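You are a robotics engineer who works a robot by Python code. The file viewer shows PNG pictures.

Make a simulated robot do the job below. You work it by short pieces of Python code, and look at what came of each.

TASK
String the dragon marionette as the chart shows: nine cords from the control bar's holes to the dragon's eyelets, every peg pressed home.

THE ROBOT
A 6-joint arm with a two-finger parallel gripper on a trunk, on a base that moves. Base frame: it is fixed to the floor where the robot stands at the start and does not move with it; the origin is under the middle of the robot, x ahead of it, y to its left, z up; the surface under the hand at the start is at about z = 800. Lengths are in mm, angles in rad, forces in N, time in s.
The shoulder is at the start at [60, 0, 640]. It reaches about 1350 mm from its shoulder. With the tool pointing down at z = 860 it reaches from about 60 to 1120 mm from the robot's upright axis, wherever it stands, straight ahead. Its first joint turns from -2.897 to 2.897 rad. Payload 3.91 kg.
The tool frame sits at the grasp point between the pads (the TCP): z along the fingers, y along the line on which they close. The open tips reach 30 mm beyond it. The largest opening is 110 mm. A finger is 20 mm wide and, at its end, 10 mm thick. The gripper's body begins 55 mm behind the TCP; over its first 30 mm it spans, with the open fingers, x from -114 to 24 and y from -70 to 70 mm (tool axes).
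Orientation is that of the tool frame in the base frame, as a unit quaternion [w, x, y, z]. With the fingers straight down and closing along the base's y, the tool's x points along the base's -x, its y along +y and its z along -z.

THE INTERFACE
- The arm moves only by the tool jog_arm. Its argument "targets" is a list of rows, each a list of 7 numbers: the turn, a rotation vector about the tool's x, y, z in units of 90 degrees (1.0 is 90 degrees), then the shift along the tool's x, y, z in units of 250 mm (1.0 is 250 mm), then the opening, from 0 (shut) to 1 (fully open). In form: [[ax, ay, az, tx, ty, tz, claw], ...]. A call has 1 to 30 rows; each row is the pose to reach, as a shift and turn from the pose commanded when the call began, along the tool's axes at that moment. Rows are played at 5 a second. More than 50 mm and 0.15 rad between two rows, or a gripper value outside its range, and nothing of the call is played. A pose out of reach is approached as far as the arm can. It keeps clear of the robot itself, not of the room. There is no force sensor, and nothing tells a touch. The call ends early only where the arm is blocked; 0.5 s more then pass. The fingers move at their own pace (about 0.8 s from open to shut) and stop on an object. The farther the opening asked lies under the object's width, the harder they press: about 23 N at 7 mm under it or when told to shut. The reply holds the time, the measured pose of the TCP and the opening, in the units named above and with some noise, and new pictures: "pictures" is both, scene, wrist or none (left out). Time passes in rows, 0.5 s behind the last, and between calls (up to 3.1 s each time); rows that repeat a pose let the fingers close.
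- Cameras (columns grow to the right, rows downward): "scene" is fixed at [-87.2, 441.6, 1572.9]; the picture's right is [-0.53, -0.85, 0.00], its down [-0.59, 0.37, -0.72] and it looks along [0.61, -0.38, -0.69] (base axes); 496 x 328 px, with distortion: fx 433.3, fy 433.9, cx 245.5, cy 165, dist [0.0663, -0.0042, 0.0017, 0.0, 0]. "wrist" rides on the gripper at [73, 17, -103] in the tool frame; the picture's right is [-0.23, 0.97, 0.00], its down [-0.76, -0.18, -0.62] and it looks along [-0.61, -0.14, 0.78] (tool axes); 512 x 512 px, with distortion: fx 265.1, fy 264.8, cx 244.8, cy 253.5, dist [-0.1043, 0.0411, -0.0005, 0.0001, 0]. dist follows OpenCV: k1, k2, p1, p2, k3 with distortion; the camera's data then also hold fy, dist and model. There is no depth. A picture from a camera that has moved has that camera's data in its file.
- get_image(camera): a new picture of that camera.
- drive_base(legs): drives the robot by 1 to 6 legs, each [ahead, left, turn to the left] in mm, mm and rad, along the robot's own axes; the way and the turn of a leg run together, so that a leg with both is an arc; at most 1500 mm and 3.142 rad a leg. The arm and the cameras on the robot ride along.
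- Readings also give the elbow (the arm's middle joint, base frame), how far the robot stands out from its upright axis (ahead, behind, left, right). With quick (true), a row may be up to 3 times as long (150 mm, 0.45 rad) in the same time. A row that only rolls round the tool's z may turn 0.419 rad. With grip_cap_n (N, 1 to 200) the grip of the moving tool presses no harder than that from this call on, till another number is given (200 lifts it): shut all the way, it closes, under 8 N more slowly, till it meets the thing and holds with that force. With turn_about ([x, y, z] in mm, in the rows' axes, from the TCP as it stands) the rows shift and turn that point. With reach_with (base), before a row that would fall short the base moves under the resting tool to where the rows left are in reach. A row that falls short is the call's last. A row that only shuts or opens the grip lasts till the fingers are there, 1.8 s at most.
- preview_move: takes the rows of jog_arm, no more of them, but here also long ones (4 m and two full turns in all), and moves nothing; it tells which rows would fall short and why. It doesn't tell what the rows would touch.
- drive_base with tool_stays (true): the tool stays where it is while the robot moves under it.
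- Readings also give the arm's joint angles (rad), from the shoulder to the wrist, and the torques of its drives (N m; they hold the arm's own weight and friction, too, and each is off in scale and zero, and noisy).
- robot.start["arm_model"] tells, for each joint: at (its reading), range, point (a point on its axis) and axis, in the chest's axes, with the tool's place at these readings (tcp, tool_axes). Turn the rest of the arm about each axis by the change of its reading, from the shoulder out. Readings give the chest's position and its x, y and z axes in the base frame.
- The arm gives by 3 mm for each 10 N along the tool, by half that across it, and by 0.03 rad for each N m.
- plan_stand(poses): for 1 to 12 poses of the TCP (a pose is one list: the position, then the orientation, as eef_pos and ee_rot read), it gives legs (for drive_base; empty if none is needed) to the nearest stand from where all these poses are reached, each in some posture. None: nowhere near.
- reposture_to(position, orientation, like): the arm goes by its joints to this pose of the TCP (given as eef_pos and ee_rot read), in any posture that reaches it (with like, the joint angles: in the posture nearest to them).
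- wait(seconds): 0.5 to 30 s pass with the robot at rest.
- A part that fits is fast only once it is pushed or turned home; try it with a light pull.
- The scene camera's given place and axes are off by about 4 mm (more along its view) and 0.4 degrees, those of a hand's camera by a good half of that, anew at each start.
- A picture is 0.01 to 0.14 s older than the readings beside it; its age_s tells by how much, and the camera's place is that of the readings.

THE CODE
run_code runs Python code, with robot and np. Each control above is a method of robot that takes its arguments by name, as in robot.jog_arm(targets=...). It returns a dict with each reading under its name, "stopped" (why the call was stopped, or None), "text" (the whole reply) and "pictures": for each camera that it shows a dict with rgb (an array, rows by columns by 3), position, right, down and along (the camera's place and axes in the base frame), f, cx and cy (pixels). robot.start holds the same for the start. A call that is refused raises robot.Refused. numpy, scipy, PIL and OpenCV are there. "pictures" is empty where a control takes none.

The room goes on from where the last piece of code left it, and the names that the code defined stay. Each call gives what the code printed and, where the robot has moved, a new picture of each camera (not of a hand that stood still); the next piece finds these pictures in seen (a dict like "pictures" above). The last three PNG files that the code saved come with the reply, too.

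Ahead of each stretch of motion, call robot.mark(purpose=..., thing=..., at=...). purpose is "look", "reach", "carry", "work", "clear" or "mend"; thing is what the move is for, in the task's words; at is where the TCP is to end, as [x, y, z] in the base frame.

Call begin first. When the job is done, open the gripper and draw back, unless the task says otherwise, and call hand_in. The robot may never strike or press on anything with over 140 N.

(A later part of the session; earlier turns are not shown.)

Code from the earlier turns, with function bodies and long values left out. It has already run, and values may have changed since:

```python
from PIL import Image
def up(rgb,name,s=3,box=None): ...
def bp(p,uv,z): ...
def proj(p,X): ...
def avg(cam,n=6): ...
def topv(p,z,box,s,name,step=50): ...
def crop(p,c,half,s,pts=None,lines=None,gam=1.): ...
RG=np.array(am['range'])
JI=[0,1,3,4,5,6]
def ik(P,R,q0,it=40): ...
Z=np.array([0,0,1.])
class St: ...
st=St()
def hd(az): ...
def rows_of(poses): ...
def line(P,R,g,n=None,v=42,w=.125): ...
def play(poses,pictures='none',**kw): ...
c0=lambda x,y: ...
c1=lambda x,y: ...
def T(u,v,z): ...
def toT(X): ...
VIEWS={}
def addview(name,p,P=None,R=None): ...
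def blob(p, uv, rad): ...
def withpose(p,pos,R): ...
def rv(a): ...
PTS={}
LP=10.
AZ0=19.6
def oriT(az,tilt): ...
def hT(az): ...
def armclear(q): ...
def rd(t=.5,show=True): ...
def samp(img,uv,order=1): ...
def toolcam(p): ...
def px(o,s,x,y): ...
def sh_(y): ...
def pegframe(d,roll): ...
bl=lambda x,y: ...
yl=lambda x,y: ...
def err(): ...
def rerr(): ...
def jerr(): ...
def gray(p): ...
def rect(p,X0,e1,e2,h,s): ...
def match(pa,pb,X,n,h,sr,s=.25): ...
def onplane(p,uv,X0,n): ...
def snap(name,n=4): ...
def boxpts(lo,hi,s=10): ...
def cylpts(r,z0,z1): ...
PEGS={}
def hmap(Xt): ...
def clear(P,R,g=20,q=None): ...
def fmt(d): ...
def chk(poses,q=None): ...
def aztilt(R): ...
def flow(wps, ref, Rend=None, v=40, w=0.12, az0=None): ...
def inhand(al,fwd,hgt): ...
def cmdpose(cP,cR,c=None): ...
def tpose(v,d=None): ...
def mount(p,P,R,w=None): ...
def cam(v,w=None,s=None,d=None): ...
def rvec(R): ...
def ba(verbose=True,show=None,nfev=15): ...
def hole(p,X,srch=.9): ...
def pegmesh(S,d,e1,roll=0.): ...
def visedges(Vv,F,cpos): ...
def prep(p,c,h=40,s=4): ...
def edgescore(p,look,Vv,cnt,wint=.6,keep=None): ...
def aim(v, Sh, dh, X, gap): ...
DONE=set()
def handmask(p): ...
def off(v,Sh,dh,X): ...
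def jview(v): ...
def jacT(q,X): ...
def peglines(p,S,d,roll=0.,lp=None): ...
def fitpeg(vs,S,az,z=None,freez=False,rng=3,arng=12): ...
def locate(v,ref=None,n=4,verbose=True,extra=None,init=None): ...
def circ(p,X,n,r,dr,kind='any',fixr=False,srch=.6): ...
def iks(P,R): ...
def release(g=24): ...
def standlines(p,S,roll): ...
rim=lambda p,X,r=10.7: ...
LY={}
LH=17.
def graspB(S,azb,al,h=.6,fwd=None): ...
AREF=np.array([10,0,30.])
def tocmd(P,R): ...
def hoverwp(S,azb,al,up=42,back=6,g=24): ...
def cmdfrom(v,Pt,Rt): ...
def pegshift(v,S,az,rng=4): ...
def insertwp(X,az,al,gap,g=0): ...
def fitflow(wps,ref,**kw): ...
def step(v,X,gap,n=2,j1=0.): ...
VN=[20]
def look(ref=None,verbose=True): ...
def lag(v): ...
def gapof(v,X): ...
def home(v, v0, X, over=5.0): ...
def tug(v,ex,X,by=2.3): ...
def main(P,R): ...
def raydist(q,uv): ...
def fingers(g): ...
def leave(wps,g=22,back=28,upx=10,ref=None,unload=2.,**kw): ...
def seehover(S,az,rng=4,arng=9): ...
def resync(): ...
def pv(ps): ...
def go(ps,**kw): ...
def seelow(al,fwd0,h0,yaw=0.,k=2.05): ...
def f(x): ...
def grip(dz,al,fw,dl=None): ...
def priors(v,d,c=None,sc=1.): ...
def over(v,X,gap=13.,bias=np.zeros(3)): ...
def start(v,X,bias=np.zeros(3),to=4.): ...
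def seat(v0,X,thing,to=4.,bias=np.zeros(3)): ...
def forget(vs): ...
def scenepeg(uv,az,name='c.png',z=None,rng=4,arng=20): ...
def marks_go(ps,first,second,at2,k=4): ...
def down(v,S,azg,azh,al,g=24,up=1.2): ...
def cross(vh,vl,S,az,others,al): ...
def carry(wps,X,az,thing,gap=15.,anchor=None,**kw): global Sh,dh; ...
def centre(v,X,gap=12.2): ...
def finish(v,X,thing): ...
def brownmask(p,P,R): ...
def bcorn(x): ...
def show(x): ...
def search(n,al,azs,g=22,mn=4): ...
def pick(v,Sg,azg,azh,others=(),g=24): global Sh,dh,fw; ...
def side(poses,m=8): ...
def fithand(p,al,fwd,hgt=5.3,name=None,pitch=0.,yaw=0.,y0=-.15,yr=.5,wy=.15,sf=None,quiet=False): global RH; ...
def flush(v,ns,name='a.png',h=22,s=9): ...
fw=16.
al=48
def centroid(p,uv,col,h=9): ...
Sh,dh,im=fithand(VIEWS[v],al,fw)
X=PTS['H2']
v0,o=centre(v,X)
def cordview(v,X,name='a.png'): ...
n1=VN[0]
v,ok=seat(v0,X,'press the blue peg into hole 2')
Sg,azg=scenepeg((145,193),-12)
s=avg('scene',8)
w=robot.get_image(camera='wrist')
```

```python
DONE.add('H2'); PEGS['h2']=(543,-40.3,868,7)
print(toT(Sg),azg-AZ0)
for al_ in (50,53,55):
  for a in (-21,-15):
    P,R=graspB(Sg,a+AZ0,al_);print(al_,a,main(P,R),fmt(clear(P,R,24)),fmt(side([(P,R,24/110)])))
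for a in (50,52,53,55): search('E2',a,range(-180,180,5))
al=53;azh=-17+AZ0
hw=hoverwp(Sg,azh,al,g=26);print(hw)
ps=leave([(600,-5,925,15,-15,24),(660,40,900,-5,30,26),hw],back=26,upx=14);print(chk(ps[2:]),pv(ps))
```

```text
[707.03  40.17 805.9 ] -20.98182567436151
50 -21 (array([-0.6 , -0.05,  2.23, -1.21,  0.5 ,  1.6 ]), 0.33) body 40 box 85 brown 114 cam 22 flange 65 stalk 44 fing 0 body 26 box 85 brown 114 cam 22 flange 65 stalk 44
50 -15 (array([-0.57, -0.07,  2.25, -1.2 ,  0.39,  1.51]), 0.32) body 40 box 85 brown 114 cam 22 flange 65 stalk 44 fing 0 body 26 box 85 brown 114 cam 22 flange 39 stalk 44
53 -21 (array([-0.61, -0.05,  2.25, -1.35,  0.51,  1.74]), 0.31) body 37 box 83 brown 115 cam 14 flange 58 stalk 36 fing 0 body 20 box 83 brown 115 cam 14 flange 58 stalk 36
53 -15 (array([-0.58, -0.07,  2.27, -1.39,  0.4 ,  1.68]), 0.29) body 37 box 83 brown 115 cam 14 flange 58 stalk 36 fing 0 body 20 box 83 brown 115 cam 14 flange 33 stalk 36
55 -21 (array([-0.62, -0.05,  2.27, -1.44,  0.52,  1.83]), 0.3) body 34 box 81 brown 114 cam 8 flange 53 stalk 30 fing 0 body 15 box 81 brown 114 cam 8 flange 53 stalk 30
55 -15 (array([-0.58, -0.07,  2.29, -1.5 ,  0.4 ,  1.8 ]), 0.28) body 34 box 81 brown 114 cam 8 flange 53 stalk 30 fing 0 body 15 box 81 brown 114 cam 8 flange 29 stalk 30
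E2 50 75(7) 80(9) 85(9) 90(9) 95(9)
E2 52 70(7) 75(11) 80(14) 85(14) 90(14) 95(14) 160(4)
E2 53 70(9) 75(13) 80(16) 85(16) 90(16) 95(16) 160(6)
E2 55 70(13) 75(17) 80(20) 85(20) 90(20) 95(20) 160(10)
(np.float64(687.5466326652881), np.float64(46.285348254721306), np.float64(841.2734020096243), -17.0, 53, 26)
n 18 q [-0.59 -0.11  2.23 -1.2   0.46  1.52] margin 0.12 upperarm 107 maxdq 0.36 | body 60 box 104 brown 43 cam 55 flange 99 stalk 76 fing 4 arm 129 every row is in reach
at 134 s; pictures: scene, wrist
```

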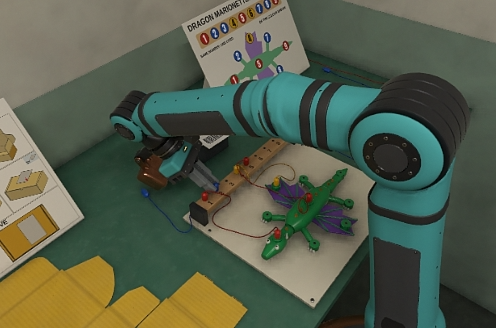

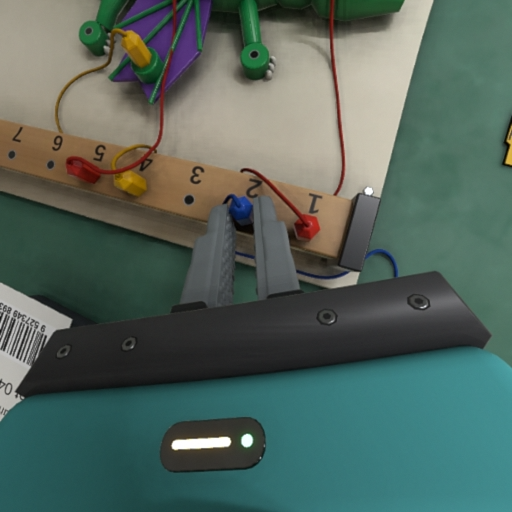

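```python
Wn=avg('wrist',8);Sn=avg('scene',8)
Image.fromarray(np.hstack([crop(Wn,(243,225),(45,45),9,gam=.55)[0],crop(Sn,(212,190),(22,22),18,gam=.65)[0][:810,:810] if False else np.array(Image.fromarray(crop(Sn,(212,190),(22,22),18,gam=.65)[0]).resize((810,810)))])).save('a.png')
q=st.q
for P,R,g in ps:
    q,e=ik(P,R,q);print(np.round(toT(P+R@AREF)),np.round(aztilt(R)),q[JI])
print(RG[JI].T)
```

```text
[536. -43. 861.] [ 26. -42.] [-0.42  0.12  1.9  -0.26  1.81 -0.35]
[536. -43. 861.] [ 26. -42.] [-0.42  0.12  1.9  -0.26  1.81 -0.35]
[541. -40. 875.] [ 26. -42.] [-0.42  0.12  1.87 -0.26  1.84 -0.35]
[557. -32. 900.] [ 26. -41.] [-0.43  0.13  1.81 -0.25  1.88 -0.35]
[572. -23. 913.] [ 23. -35.] [-0.42  0.12  1.77 -0.19  1.84 -0.32]
[581. -17. 919.] [ 21. -29.] [-0.41  0.09  1.76 -0.14  1.77 -0.29]
[590. -12. 923.] [ 18. -22.] [-0.4   0.07  1.75 -0.1   1.7  -0.25]
[598.  -6. 925.] [ 15. -16.] [-0.39  0.04  1.76 -0.06  1.61 -0.21]
[608.   1. 925.] [ 13. -10.] [-0.39  0.02  1.78 -0.03  1.51 -0.17]
[617.   8. 923.] [10. -4.] [-0.4  -0.01  1.8  -0.01  1.41 -0.12]
[625.  15. 921.] [7. 3.] [-0.4  -0.03  1.83  0.    1.3  -0.07]
[633.  23. 917.] [5. 9.] [-0.41 -0.06  1.87  0.    1.18 -0.01]
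[641.  29. 913.] [ 2. 15.] [-0.43 -0.09  1.91 -0.02  1.05  0.06]
[649.  35. 908.] [-1. 21.] [-0.45 -0.11  1.96 -0.05  0.93  0.14]
[657.  39. 903.] [-4. 27.] [-0.47 -0.13  2.   -0.12  0.8   0.26]
[664.  41. 895.] [-7. 33.] [-0.49 -0.14  2.05 -0.23  0.68  0.41]
[672.  44. 883.] [-10.  40.] [-0.52 -0.15  2.1  -0.42  0.56  0.64]
[679.  45. 866.] [-13.  46.] [-0.55 -0.14  2.16 -0.72  0.48  0.97]
[685.  46. 850.] [-16.  51.] [-0.58 -0.12  2.21 -1.04  0.45  1.33]
[688.  46. 841.] [-17.  53.] [-0.59 -0.11  2.23 -1.2   0.46  1.52]
[[-2.86 -1.47  0.03 -2.86 -2.01 -3.  ]
 [ 2.86  2.06  2.57  2.86  2.01  3.  ]]
at 134 s; pictures: a.png
```

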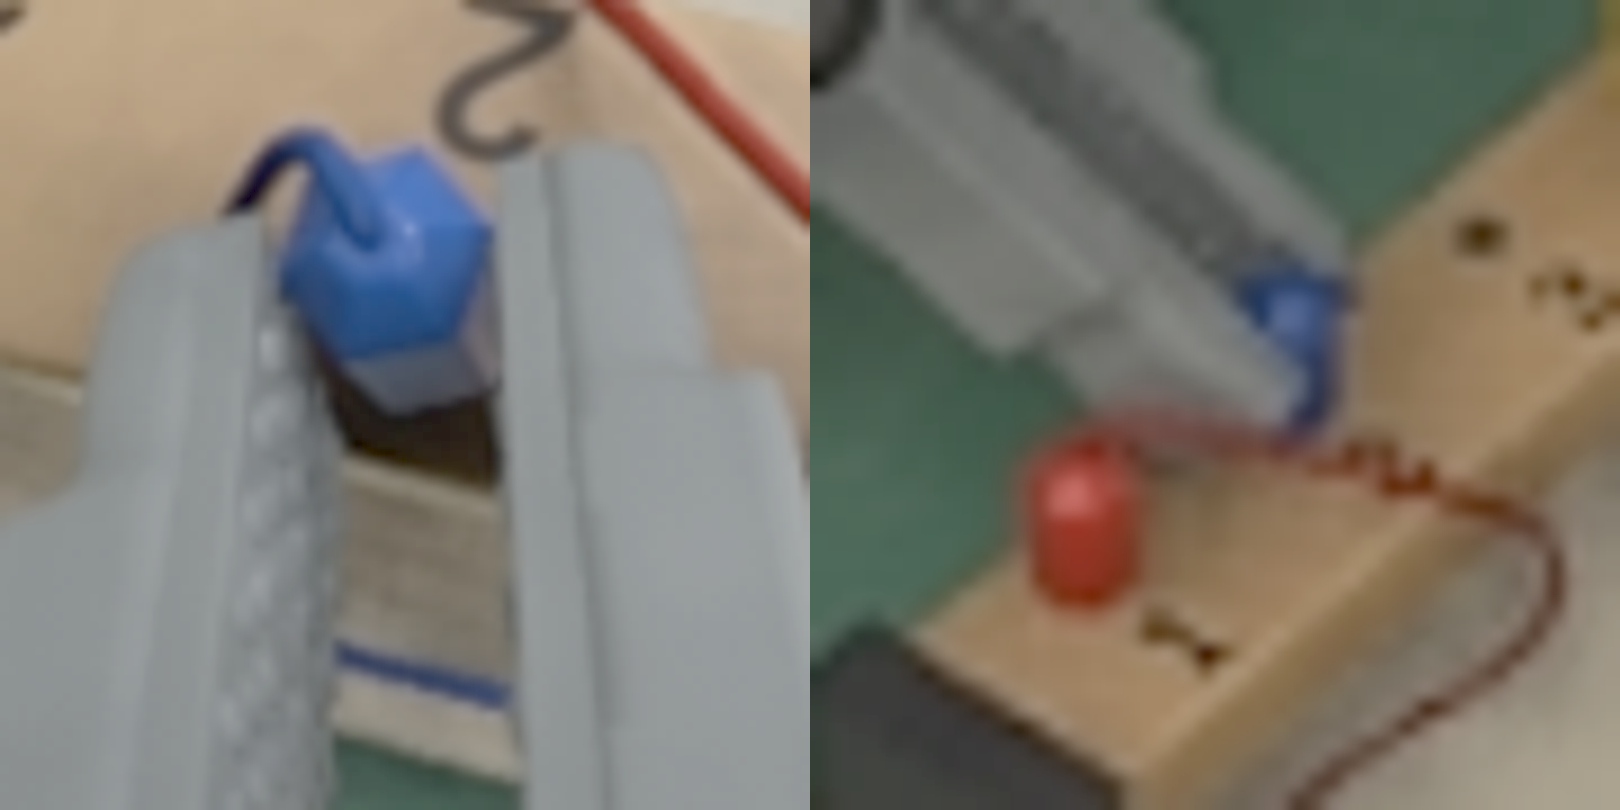

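```python
ps=leave([(600,-5,915,15,-15,24),(660,40,895,-5,30,26),hw],back=26,upx=14);print(chk(ps[2:]))
r=marks_go(ps,'the blue peg in bar hole 2','second peg of blue cord 2',graspB(Sg,azh,al)[0])
v,Sg,azg=seehover(Sg,azg,arng=12)
```

```text
n 18 q [-0.59 -0.11  2.23 -1.2   0.46  1.52] margin 0.13 upperarm 107 maxdq 0.36 | body 60 box 104 brown 43 cam 55 flange 99 stalk 76 fing 4 arm 129
t 139.3 cmd [614.26 273.43 867.31] err [ 3.04 -1.53  2.09] rot err deg [ 0.    0.02 -0.04] open 24.8
W65 peg [706.75  40.84 805.9 ] az -16.9 shift [-0.27  0.67  0.  ]
at 139 s; pictures: scene, wrist, b.png
```

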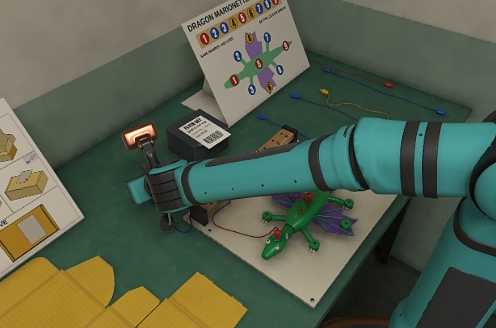

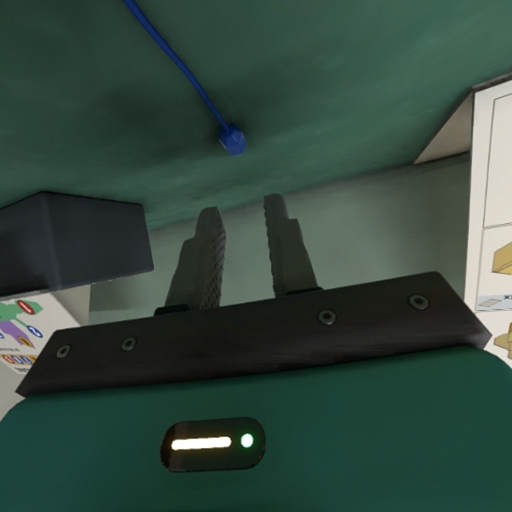

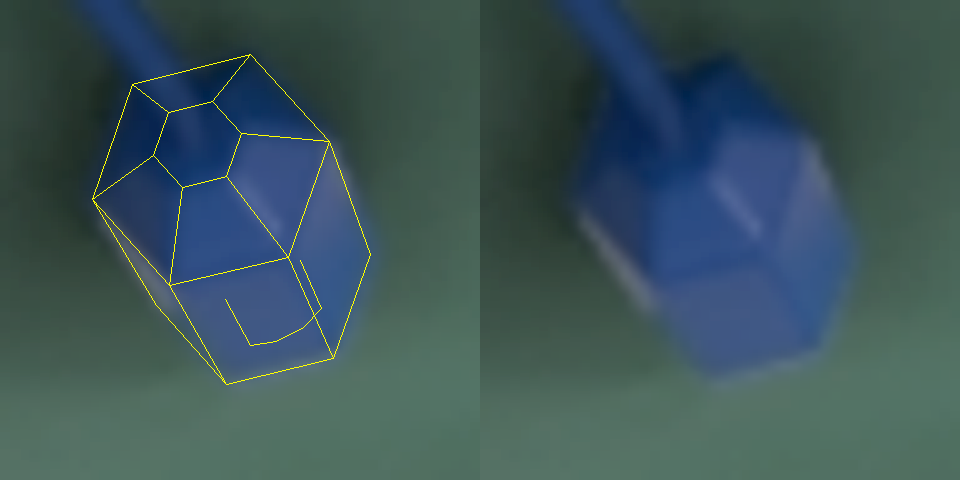

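```python
ok=pick(v,Sg,azg,azh);print(ok,st.last['opening'],Sh,dh,fw)
```

```text
n 4 q [-0.59 -0.06  2.27 -1.38  0.44  1.71] margin 0.30 upperarm 142 maxdq 0.06 | body 36 box 82 brown 114 cam 13 flange 57 stalk 35 fing -0 arm 87
t 140.6 cmd [618.64 274.67 825.64] err [ 2.36 -0.67  2.26] rot err deg [0.06 0.03 0.12] open 24.8
in hand: height 3.57 y 0.95 fwd 14.4 roll 0 size 6.90; score 5.45
hand higher than planned by 0.93; fwd est 16.3; mid y 0.93
t 141.2 cmd [618.64 274.67 824.03] err [ 1.96 -0.97  2.27] rot err deg [0.06 0.03 0.12] open 12.7
in hand: height 4.96 y -0.25 fwd 15.4 roll -1 size 6.89; score 5.00
True 12.7 [-3.21 -0.25 39.28] [-0.6  0.   0.8] 15.361973139431202
at 141 s; pictures: scene, wrist, c.png, b.png
```

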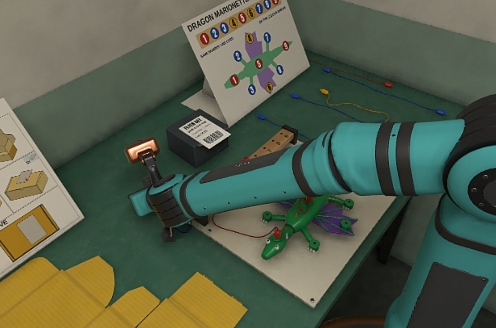

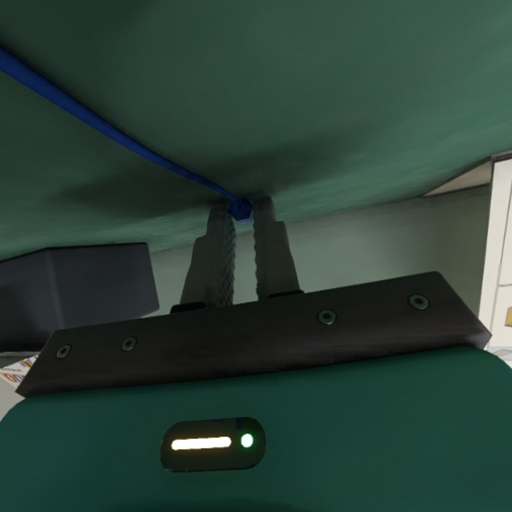

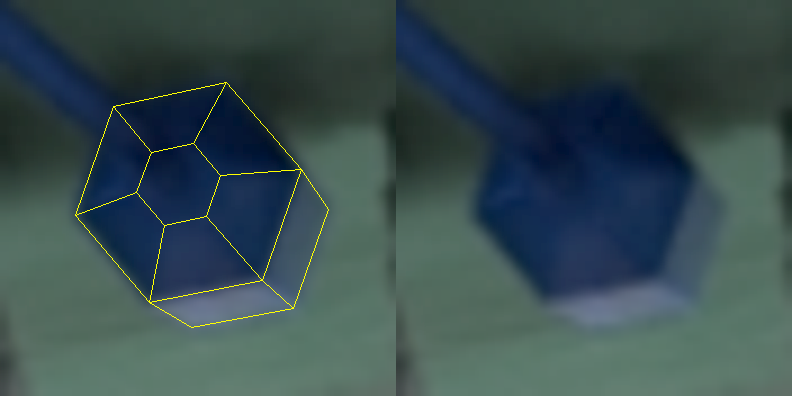

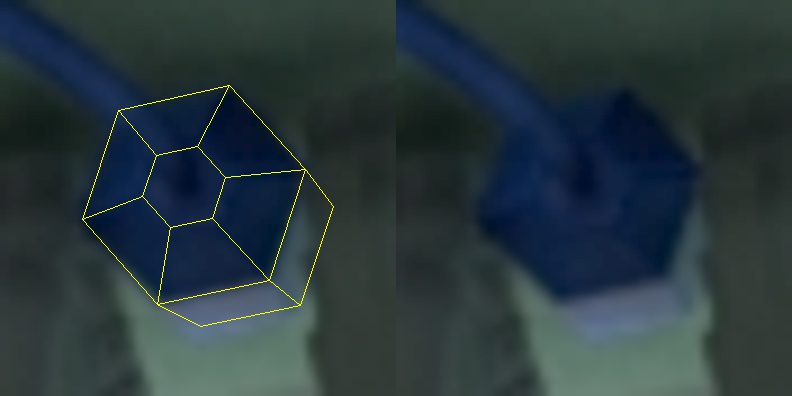

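```python
X=PTS['E2']
def trace(ps,ref=None,k=1):
    q=st.q;ref=Sh if ref is None else ref
    for P,R,g in ps[::k] if False else ps:
        q,e=ik(P,R,q);print(np.round(toT(P+R@ref)),np.round(aztilt(R)),q[JI],'' if e<1e-3 else 'X')
wps=[(690,35,880,-12,42,0),(600,-5,1070,15,10,0),(520,-35,1110,45,-15,0),(465,-40,1000,72,-32,0),(428,-66,885,85,-37,0)]
ps=fitflow(wps+[insertwp(X,85,al,15)],Sh);print(chk(ps));trace(ps);print(pv(ps))
```

```text
n 25 q [-0.58 -0.3   2.3  -0.62  1.41 -1.06] margin 0.11 upperarm 144 maxdq 0.39 | body 43 box 81 brown 31 cam 32 flange 75 stalk 54 fing 13 arm 99
[704.  40. 818.] [-16.  51.] [-0.58 -0.08  2.24 -1.21  0.43  1.52] 
[698.  38. 847.] [-15.  47.] [-0.56 -0.12  2.19 -0.86  0.45  1.14] 
[689.  35. 882.] [-12.  42.] [-0.53 -0.15  2.12 -0.52  0.54  0.75] 
[678.  30. 917.] [-9. 37.] [-0.49 -0.17  2.05 -0.29  0.66  0.47] 
[666.  24. 951.] [-5. 32.] [-0.46 -0.18  1.97 -0.15  0.81  0.27] 
[652.  18. 985.] [-1. 27.] [-0.42 -0.19  1.9  -0.05  0.97  0.11] 
[ 636.   11. 1018.] [ 4. 22.] [-0.39 -0.18  1.82  0.01  1.13 -0.02] 
[ 620.    4. 1045.] [ 8. 17.] [-0.37 -0.17  1.74  0.04  1.28 -0.13] 
[ 605.   -3. 1065.] [13. 12.] [-0.35 -0.16  1.68  0.05  1.42 -0.23] 
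[ 590.   -9. 1077.] [18.  7.] [-0.34 -0.14  1.64  0.04  1.53 -0.32] 
[ 576.  -15. 1088.] [23.  2.] [-0.34 -0.13  1.61  0.02  1.63 -0.41] 
[ 561.  -22. 1097.] [29. -2.] [-0.34 -0.12  1.59 -0.02  1.72 -0.5 ] 
[ 547.  -28. 1104.] [34. -7.] [-0.35 -0.12  1.57 -0.07  1.79 -0.59] 
[ 533.  -32. 1108.] [ 39. -11.] [-0.37 -0.12  1.57 -0.12  1.84 -0.68] 
[ 520.  -35. 1110.] [ 45. -15.] [-0.39 -0.13  1.58 -0.18  1.88 -0.77] 
[ 508.  -36. 1102.] [ 51. -19.] [-0.43 -0.14  1.61 -0.25  1.9  -0.85] 
[ 497.  -37. 1083.] [ 56. -23.] [-0.46 -0.16  1.68 -0.32  1.88 -0.92] 
[ 486.  -38. 1056.] [ 62. -27.] [-0.5  -0.18  1.76 -0.38  1.84 -0.98] 
[ 474.  -39. 1023.] [ 68. -30.] [-0.54 -0.21  1.85 -0.44  1.78 -1.03] 
[460. -41. 988.] [ 74. -33.] [-0.57 -0.24  1.95 -0.5   1.71 -1.06] 
[448. -49. 954.] [ 79. -35.] [-0.59 -0.27  2.05 -0.55  1.64 -1.1 ] 
[436. -59. 919.] [ 83. -36.] [-0.59 -0.3   2.14 -0.59  1.56 -1.12] 
[427. -66. 882.] [ 85. -37.] [-0.59 -0.31  2.22 -0.61  1.49 -1.1 ] 
[422. -71. 851.] [ 85. -37.] [-0.58 -0.3   2.28 -0.61  1.43 -1.07] 
[420. -73. 835.] [ 85. -37.] [-0.58 -0.3   2.3  -0.62  1.41 -1.06] 
every row is in reach
at 141 s; pictures: scene, wrist
```

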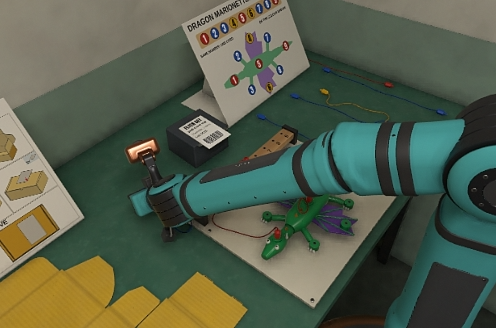

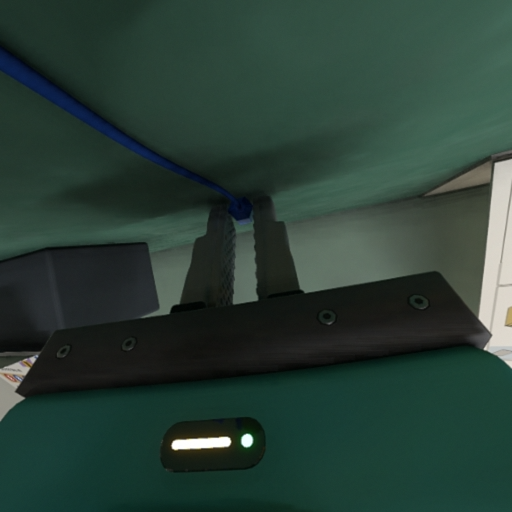

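```python
wps=[(690,35,880,-12,42,0),(600,0,1085,12,18,0),(510,-28,1145,42,-2,0),(462,-35,1010,70,-25,0),(428,-66,885,85,-37,0)]
ps=fitflow(wps+[insertwp(X,85,al,15)],Sh);q=st.q;m6=0
for P,R,g in ps:
    q,e=ik(P,R,q);m6=max(m6,q[5])
print(m6)
v=carry(wps,X,85,'blue cord 2, to the far front leg eyelet',anchor=PTS['H2'])
```

```text
1.8374055576570592
n 25 q [-0.58 -0.3   2.3  -0.62  1.41 -1.06] margin 0.17 upperarm 144 maxdq 0.40 | body 43 box 81 brown 31 cam 33 flange 76 stalk 54 fing 13 arm 99
farthest from anchor 296
t 147.0 cmd [414.73  92.79 868.42] err [ 1.37 -0.19  1.18] rot err deg [ 0.07  0.08 -0.05] open 12.9
W68 E7 H3 H6 H7 E3 rms 0.04 true-cmd [ 1.63 -0.43  0.6 ] [-0.01  0.03  0.04]
in hand: height 4.93 y -0.33 fwd 15.4 roll -2 size 6.90; score 5.41
tip-hole: along hand -0.86, across -1.53; shoulder gap 15.60; lean 0.10 deg
at 147 s; pictures: scene, wrist, b.png, a.png
```

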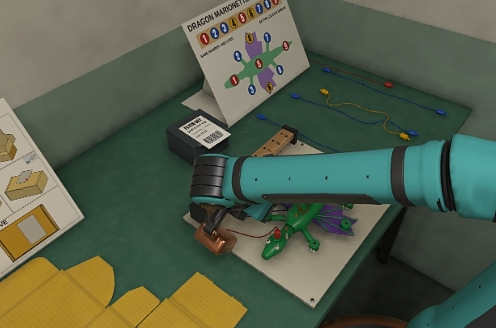

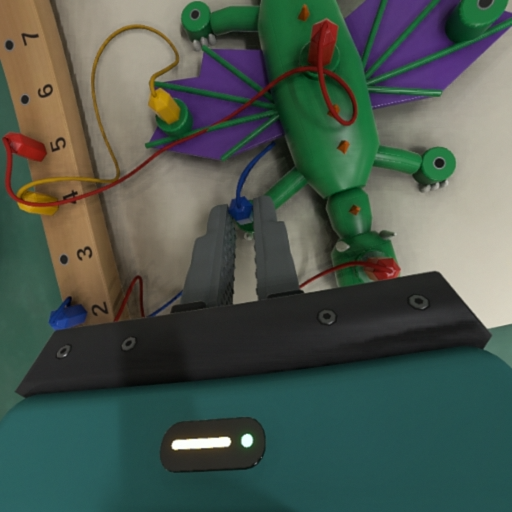

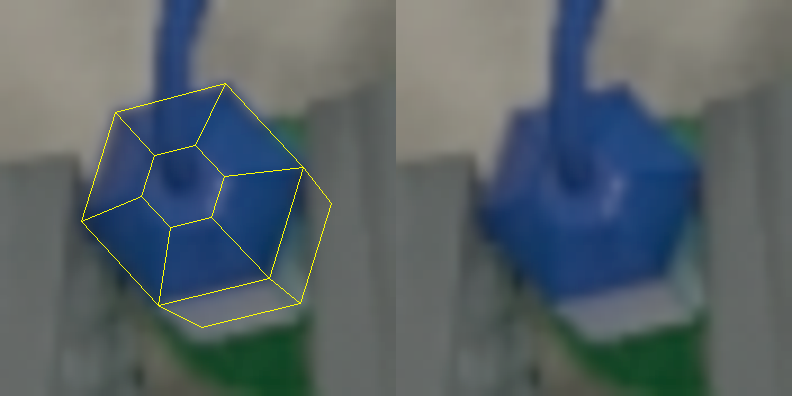

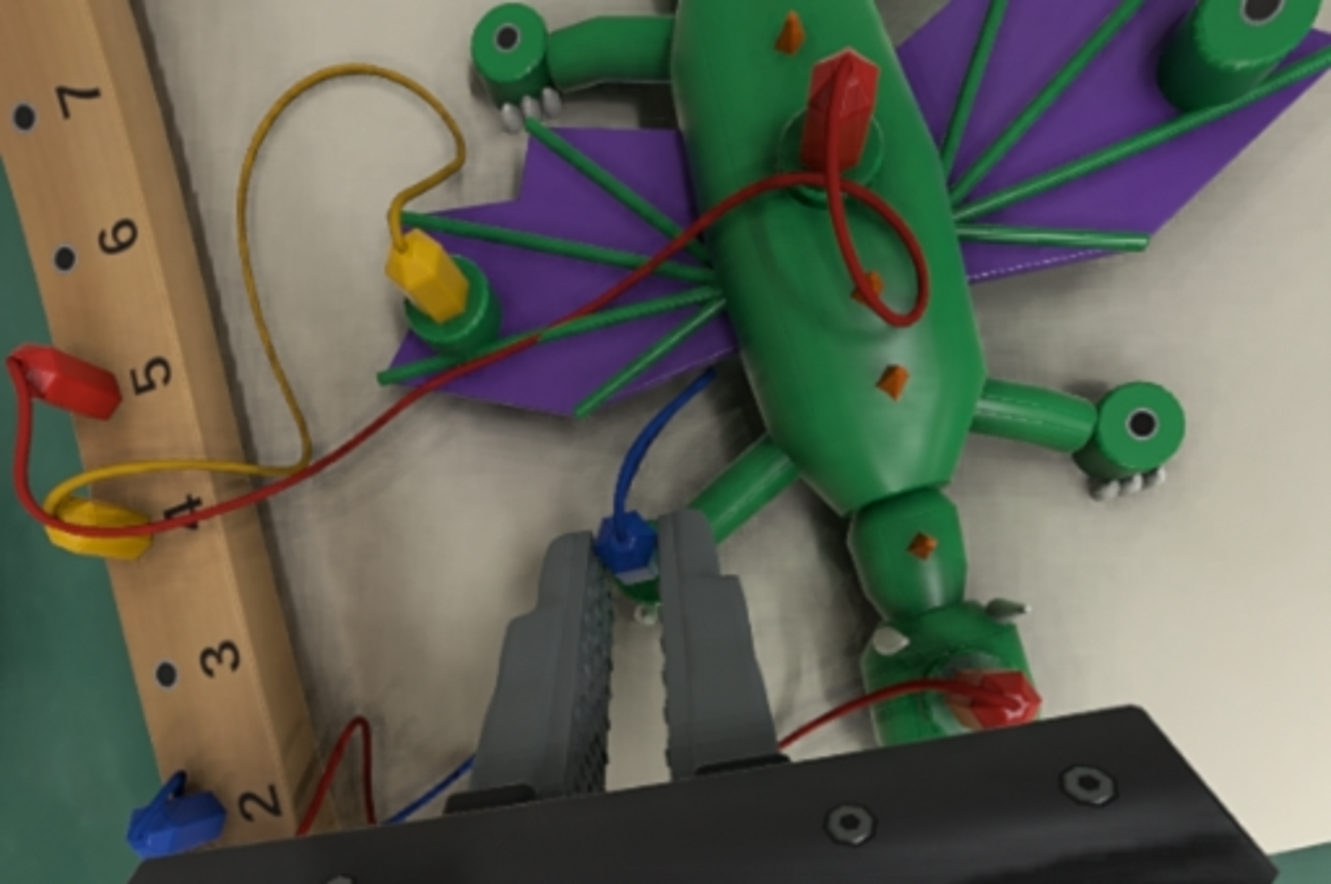

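```python
Wn=avg('wrist',10);c=cam(v)
im1=crop(Wn,(238,215),(32,32),13,pts=[proj(c,X+2.9*hd(a)) for a in range(0,360,30)]+[proj(c,X+10*hd(a)) for a in range(0,360,15)],gam=.5)[0]
im2=crop(Wn,(225,230),(104,104),4,gam=.55)[0]
Image.fromarray(np.hstack([im1,im2])).save('a.png')
for uv in [(712/2.6,372/2.6),(470/2.6,762/2.6),(390/2.6,820/2.6)]:
    print([toT(bp(c,np.array(uv),z)) for z in (808,820,835)])
print(toT(c['position']))
```

```text
[array([ 391.16, -119.11,  808.  ]), array([ 392.08, -114.65,  820.  ]), array([ 393.24, -109.08,  835.  ])]
[array([486.74, -33.45, 808.  ]), array([481.55, -34.47, 820.  ]), array([475.07, -35.75, 835.  ])]
[array([516.27, -22.6 , 808.  ]), array([509.19, -24.32, 820.  ]), array([500.34, -26.46, 835.  ])]
[405.61 -49.42 995.59]
at 147 s; pictures: a.png
```

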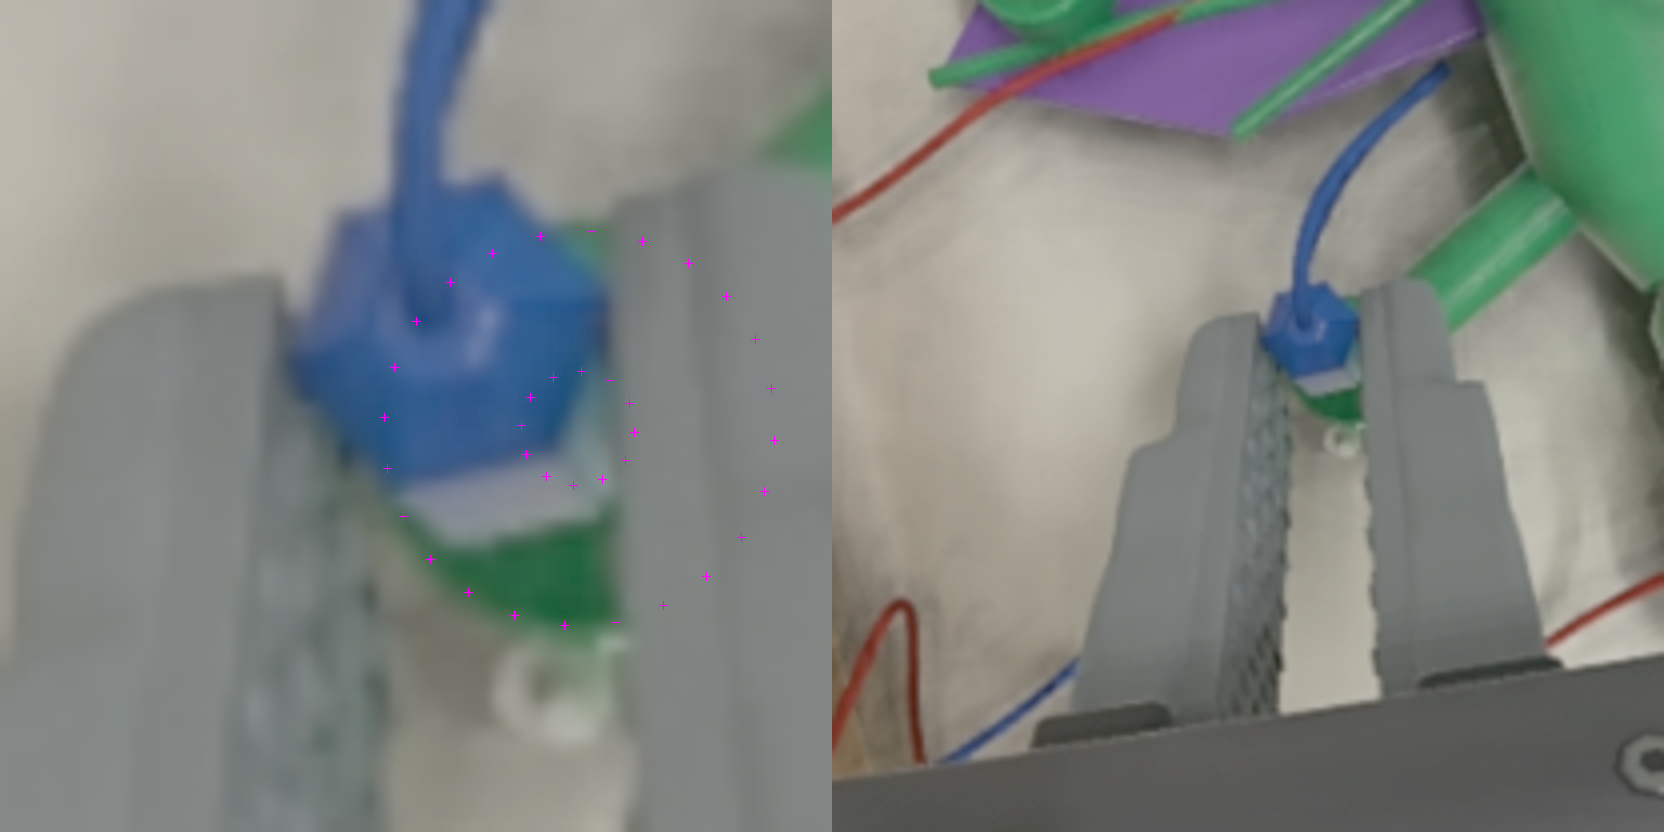

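```python
v,ok=finish(v,X,'blue peg of cord 2 into the far front leg eyelet')
```

```text
step [-1.7   0.44 -3.4 ] dq [-3.35  0.16  6.49  0.34 -3.65  6.43]
t 148.5 cmd [413.03  93.23 865.02] err [ 0.77 -0.53  0.58] rot err deg [ 0.07  0.08 -0.05] open 12.9
W69 E7 H3 H6 E3 rms 0.05 true-cmd [ 1.45 -0.95  0.71] [-0.02  0.03  0.02]
tip-hole: along hand -0.46, across 0.32; shoulder gap 12.32; lean 0.10 deg
step [ 0.19  0.53 -8.32] dq [ -0.87   6.89  11.05  -1.6  -14.17  11.23]
t 149.5 cmd [413.23  93.76 856.7 ] err [ 2.17 -0.06  3.7 ] rot err deg [-0.17  0.12 -0.09] open 12.9
W70 H3 H6 E3 rms 0.03 true-cmd [1.67 0.12 2.9 ] [-0.25  0.08 -0.03]
tip-hole: along hand 0.84, across -0.38; shoulder gap 6.26; lean 0.26 deg
extra lag 2.26 [-1.63, -4.8, -0.95, -16.41, -0.08, -0.22, -0.2]
in hand: height 4.88 y -0.37 fwd 15.4 roll 0 size 7.00; score 4.74
t 150.6 cmd [413.23  93.76 847.7 ] err [0.57 0.44 3.8 ] rot err deg [-0.46  0.16 -0.1 ] open 12.9
W71 H3 E3 rms 0.02 true-cmd [ 1.99 -0.62  3.51] [-0.47  0.12 -0.12]
tip-hole: along hand -0.10, across -0.38; shoulder gap -2.05; lean 0.47 deg
pressed: extra lag 2.95 [-1.6, -2.96, -1.14, -15.71, 0.24, -1.29, -0.24]
in hand: height 7.18 y 0.60 fwd 15.4 roll -1 size 6.75; score 4.61
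NOT HOME?
CHECK
at 151 s; pictures: scene, wrist, b.png
```

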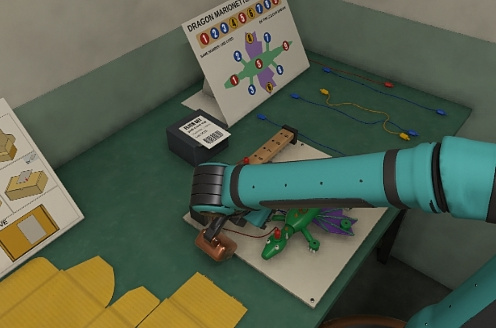

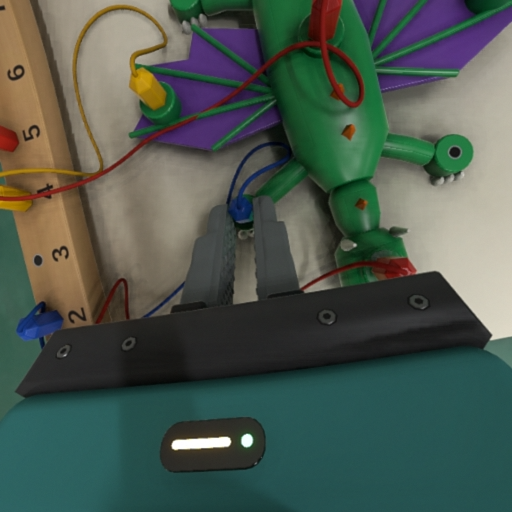

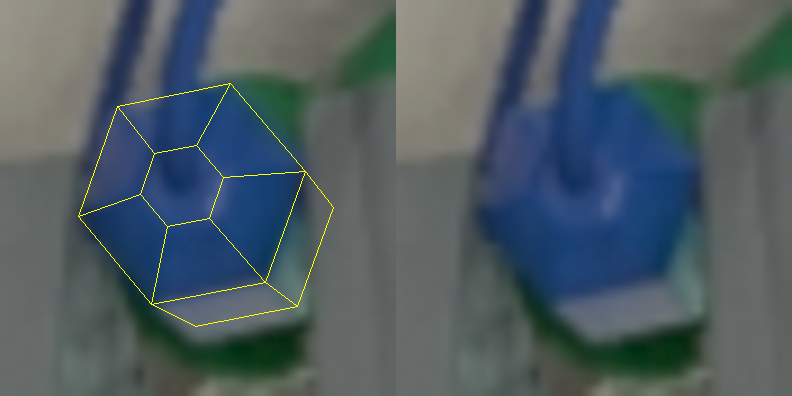

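```python
v0='W69';va=v
r=play(line(st.P-Z*3,st.R,0,n=2));v=look();off(v,Sh,dh,X);ex=(lag(v)-lag(v0))[2];print('extra lag',ex,r['joint torques'])
Image.fromarray(np.hstack([crop(VIEWS[k],(240,212),(26,26),9,gam=.6)[0] for k in ('W69',va,v)])).save('a.png')
```

```text
t 151.2 cmd [413.23  93.76 844.7 ] err [0.37 0.64 6.4 ] rot err deg [-0.74 -0.08 -0.22] open 12.8
W72 H3 E3 rms 0.01 true-cmd [ 1.74 -0.42  6.22] [-0.84 -0.16 -0.17]
tip-hole: along hand -0.17, across -0.30; shoulder gap -2.19; lean 0.81 deg
extra lag 5.812230723416064 [-3.72, 0.19, -1.34, -11.5, 1.81, -2.53, -0.24]
at 151 s; pictures: scene, wrist, a.png
```

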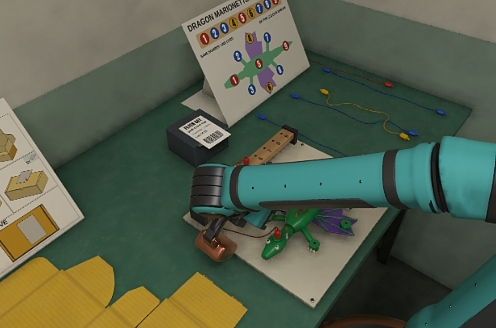

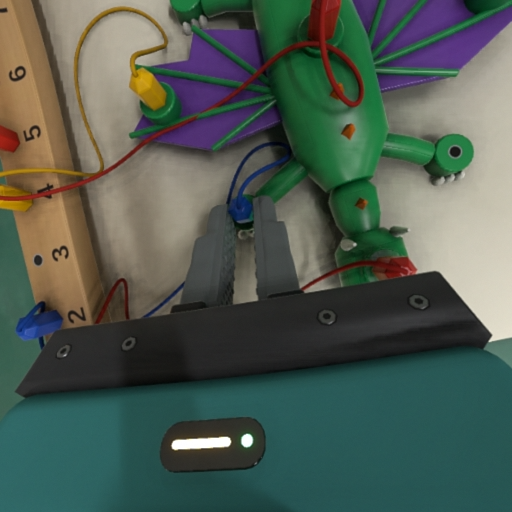

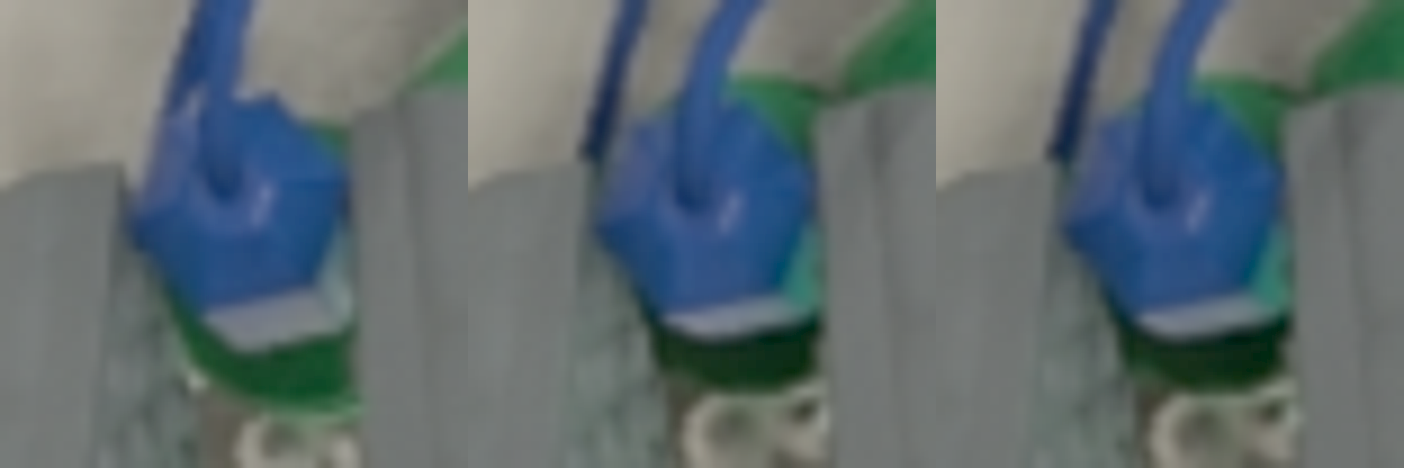

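```python
vp=v;v=tug(v,ex,X,2.6);off(v,Sh,dh,X);print((lag(v)-lag(v0)))
Image.fromarray(np.hstack([crop(VIEWS[k],(240,212),(26,26),9,gam=.6)[0] for k in ('W70',vp,v)])).save('a.png')
```

```text
t 152.0 cmd [413.23  93.76 853.11] err [ 0.57  0.24 -2.11] rot err deg [ 0.14  0.34 -0.06] open 12.7
W73 H3 E3 rms 0.01 true-cmd [ 1.81 -0.83 -2.5 ] [ 0.03  0.28 -0.06]
pull: hand rose -0.65 of 2.6 [-2.2, -9.11, -1.37, -22.28, -1.42, 0.47, -0.24]
tip-hole: along hand 0.12, across -0.16; shoulder gap -2.84; lean 0.36 deg
[ 0.18  0.14 -3.25]
at 152 s; pictures: scene, wrist, a.png
```

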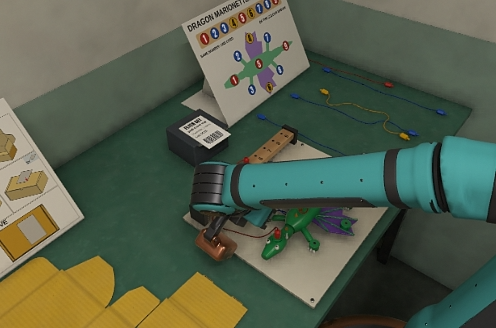

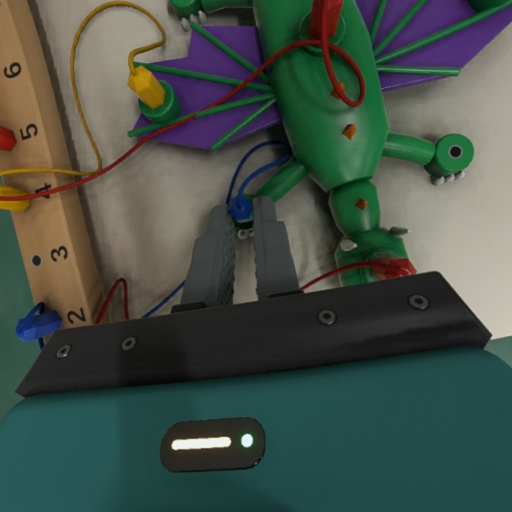

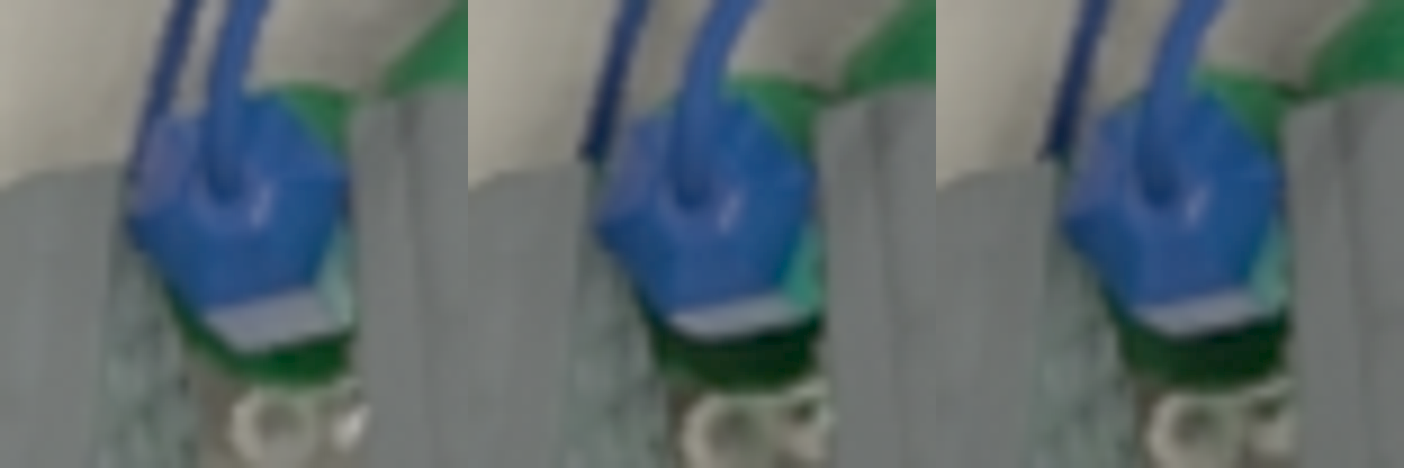

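```python
DONE.add('E2'); PEGS['e2']=(420,-72.6,843,7)
forget(['W%d'%i for i in range(70,74)])
def reach(n,al,azs,gap=0):
    X=PTS[n]
    for az in azs:
        R=oriT(az,al-90);P=X+Z*gap-R@inhand(al,2.4+20*np.cos(np.radians(al)),5.4)[0];m=main(P,R)
        if m is None: print(n,az,'none',iks(P,R));continue
        q=np.zeros(7);q[JI]=m[0];cl=clear(P,R,22,q);print(n,al,az,m,'ua %.0f'%armclear(q),fmt(cl))
reach('E3',53,range(90,181,15))
reach('E6',48,[-70,-100,-130,90,120])
reach('E8',53,[-80,-100,-130])
reach('H3',50,[10,15,20,25,30,35])
Sg,azg=scenepeg((262,118),2)
```

```text
E3 53 90 (array([-0.7 , -0.55,  2.49, -0.6 ,  1.48, -1.07]), 0.08) ua 183 body 29 box 66 brown -12 cam 155 flange 85 stalk 178 fing 1 arm 149
E3 53 105 (array([-0.74, -0.63,  2.52, -0.65,  1.4 , -1.27]), 0.04) ua 186 body 53 box 66 brown 16 cam 155 flange 108 stalk 178 fing 1 arm 155
E3 53 120 (array([-0.74, -0.72,  2.56, -0.67,  1.29, -1.5 ]), 0.01) ua 189 body 72 box 66 brown 9 cam 156 flange 108 stalk 178 fing 1 arm 155
E3 53 135 (array([-0.68, -0.81,  2.59, -0.64,  1.14, -1.81]), -0.02) ua 190 body 72 box 66 brown 9 cam 155 flange 108 stalk 178 fing 1 arm 155
E3 53 150 (array([-0.5 , -0.89,  2.6 , -0.49,  0.96, -2.27]), -0.04) ua 190 body 72 box 66 brown 16 cam 155 flange 117 stalk 178 fing 1 arm 162
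E3 53 165 (array([-0.19, -0.93,  2.61, -0.09,  0.82, -3.  ]), -0.05) ua 190 body 61 box 73 brown 38 cam 155 flange 122 stalk 179 fing 1 arm 178
E3 53 180 (array([ 0.16, -0.91,  2.61,  0.38,  0.89,  2.48]), -0.04) ua 190 body 55 box 73 brown 816 cam 155 flange 134 stalk 179 fing 1 arm 178
E6 48 -70 (array([ 0.47, -0.3 ,  2.32,  0.28,  1.8 ,  0.38]), 0.21) ua 161 body 40 box 61 brown 16 cam 156 flange 102 stalk 166 fing 6 arm 139
E6 48 -100 (array([ 0.66, -0.39,  2.38,  0.48,  1.71,  0.67]), 0.18) ua 163 body 68 box 77 brown 16 cam 156 flange 116 stalk 168 fing 6 arm 154
E6 48 -130 (array([ 0.82, -0.52,  2.46,  0.64,  1.58,  0.98]), 0.1) ua 164 body 75 box 77 brown 23 cam 156 flange 125 stalk 166 fing 6 arm 183
E6 48 90 (array([-0.49, -0.66,  2.52, -0.73,  1.45, -1.26]), 0.04) ua 188 body 68 box 68 brown 16 cam 157 flange 116 stalk 189 fing 6 arm 154
E6 48 120 (array([-0.43, -0.86,  2.59, -0.72,  1.16, -1.8 ]), -0.02) ua 190 body 81 box 77 brown 16 cam 159 flange 119 stalk 192 fing 6 arm 168
E8 53 -80 (array([ 0.57, -0.2 ,  2.26,  0.28,  1.67,  0.43]), 0.31) ua 153 body 50 box 66 brown 14 cam 153 flange 98 stalk 178 fing 1 arm 149
E8 53 -100 (array([ 0.67, -0.25,  2.3 ,  0.41,  1.6 ,  0.64]), 0.27) ua 155 body 72 box 66 brown 9 cam 154 flange 108 stalk 178 fing 1 arm 155
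E8 53 -130 (array([ 0.79, -0.37,  2.38,  0.58,  1.46,  0.97]), 0.18) ua 158 body 72 box 66 brown 9 cam 156 flange 108 stalk 178 fing 1 arm 155
H3 50 10 (array([-0.29,  0.13,  1.87, -0.15,  1.82, -0.21]), 0.18) ua 107 body 23 box 95 brown -54 cam 153 flange 74 stalk 206 fing 2 arm 106
H3 50 15 (array([-0.31,  0.12,  1.88, -0.19,  1.81, -0.27]), 0.2) ua 108 body 38 box 95 brown 36 cam 153 flange 135 stalk 206 fing 2 arm 128
H3 50 20 (array([-0.33,  0.12,  1.89, -0.23,  1.8 , -0.33]), 0.21) ua 109 body 86 box 95 brown 36 cam 133 flange 135 stalk 206 fing 2 arm 173
H3 50 25 (array([-0.35,  0.11,  1.9 , -0.28,  1.78, -0.39]), 0.23) ua 111 body 86 box 95 brown 36 cam 133 flange 135 stalk 206 fing 2 arm 157
H3 50 30 (array([-0.37,  0.1 ,  1.91, -0.32,  1.76, -0.45]), 0.25) ua 113 body 79 box 95 brown 36 cam 133 flange 135 stalk 205 fing -8 arm 158
H3 50 35 (array([-0.39,  0.09,  1.92, -0.36,  1.74, -0.51]), 0.27) ua 115 body 53 box 95 brown 36 cam 133 flange 135 stalk 205 fing -12 arm 158
peg [ 664.11 -371.55  805.9 ] -17.479583118931743
at 152 s; pictures: c.png
```

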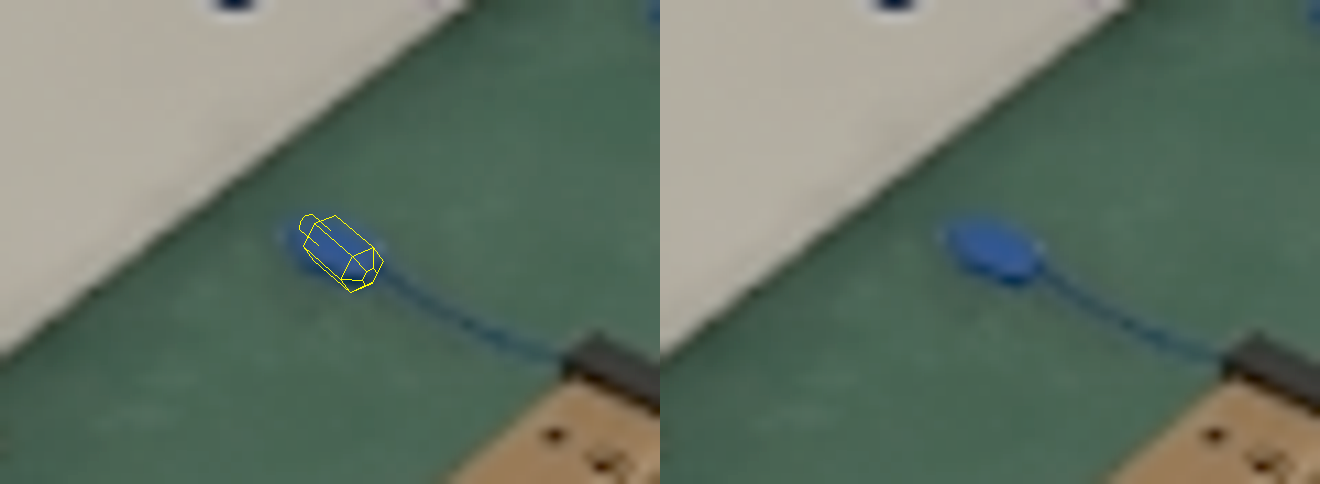

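```python
Sg=T(665,-369,805.9);azg=2+AZ0
for al_ in (50,53):
  for a in (-10,0,10,20):
    P,R=graspB(Sg,a+AZ0,al_);m=main(P,R);q=np.zeros(7);q[JI]=m[0];print(al_,a,m,'ua %.0f'%armclear(q),fmt(clear(P,R,24,q)),'|',fmt(side([(P,R,24/110)])))
R=oriT(105,-37);P=PTS['E3']-Z*6-R@inhand(53,14.4,5.4)[0]
print(robot.preview_move(targets=rows_of([(P+Z*100,R,0),(P,R,0)]))['text'])
Sn=avg('scene',10);cs=cam(Sn);topv(cs,803,(200,900,-800,-250),1.6,'a.png')
```

```text
50 -10 (array([ 0.3 ,  0.01,  2.17,  1.19,  0.38, -1.48]), 0.4) ua 132 body 11 box 85 brown 114 cam -22 flange 14 stalk 37 fing 0 arm 67 | body 3 box 65 brown 97 cam -30 flange 13 stalk 12
50 0 (array([ 0.35,  0.04,  2.13,  1.19,  0.56, -1.62]), 0.43) ua 128 body 3 box 85 brown 114 cam 18 flange 25 stalk 44 fing 0 arm 89 | body 3 box 85 brown 114 cam -26 flange 18 stalk 37
50 10 (array([ 0.39,  0.08,  2.09,  1.15,  0.72, -1.73]), 0.48) ua 124 body 3 box 85 brown 114 cam 22 flange 65 stalk 44 fing 0 arm 97 | body -4 box 85 brown 114 cam 22 flange 65 stalk 44
50 20 (array([ 0.42,  0.12,  2.04,  1.1 ,  0.88, -1.82]), 0.53) ua 119 body 40 box 85 brown 114 cam 22 flange 65 stalk 44 fing 0 arm 97 | body 33 box 85 brown 114 cam 22 flange 65 stalk 44
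53 -10 (array([ 0.31,  0.01,  2.19,  1.38,  0.38, -1.66]), 0.38) ua 132 body 6 box 83 brown 115 cam -29 flange 7 stalk 29 fing 0 arm 58 | body -1 box 61 brown 86 cam -38 flange 6 stalk 29
53 0 (array([ 0.36,  0.04,  2.15,  1.32,  0.56, -1.75]), 0.41) ua 129 body -1 box 83 brown 115 cam 10 flange 19 stalk 36 fing 0 arm 88 | body -8 box 83 brown 115 cam -33 flange 12 stalk 29
53 10 (array([ 0.4 ,  0.08,  2.11,  1.25,  0.73, -1.82]), 0.46) ua 124 body -8 box 83 brown 115 cam 14 flange 58 stalk 36 fing 0 arm 88 | body -8 box 83 brown 115 cam 14 flange 58 stalk 36
53 20 (array([ 0.43,  0.12,  2.05,  1.18,  0.9 , -1.89]), 0.51) ua 119 body 37 box 83 brown 115 cam 14 flange 58 stalk 36 fing 0 arm 88 | body 30 box 83 brown 115 cam 14 flange 58 stalk 36
every row is in reach
at 152 s; pictures: scene, wrist, a.png
```

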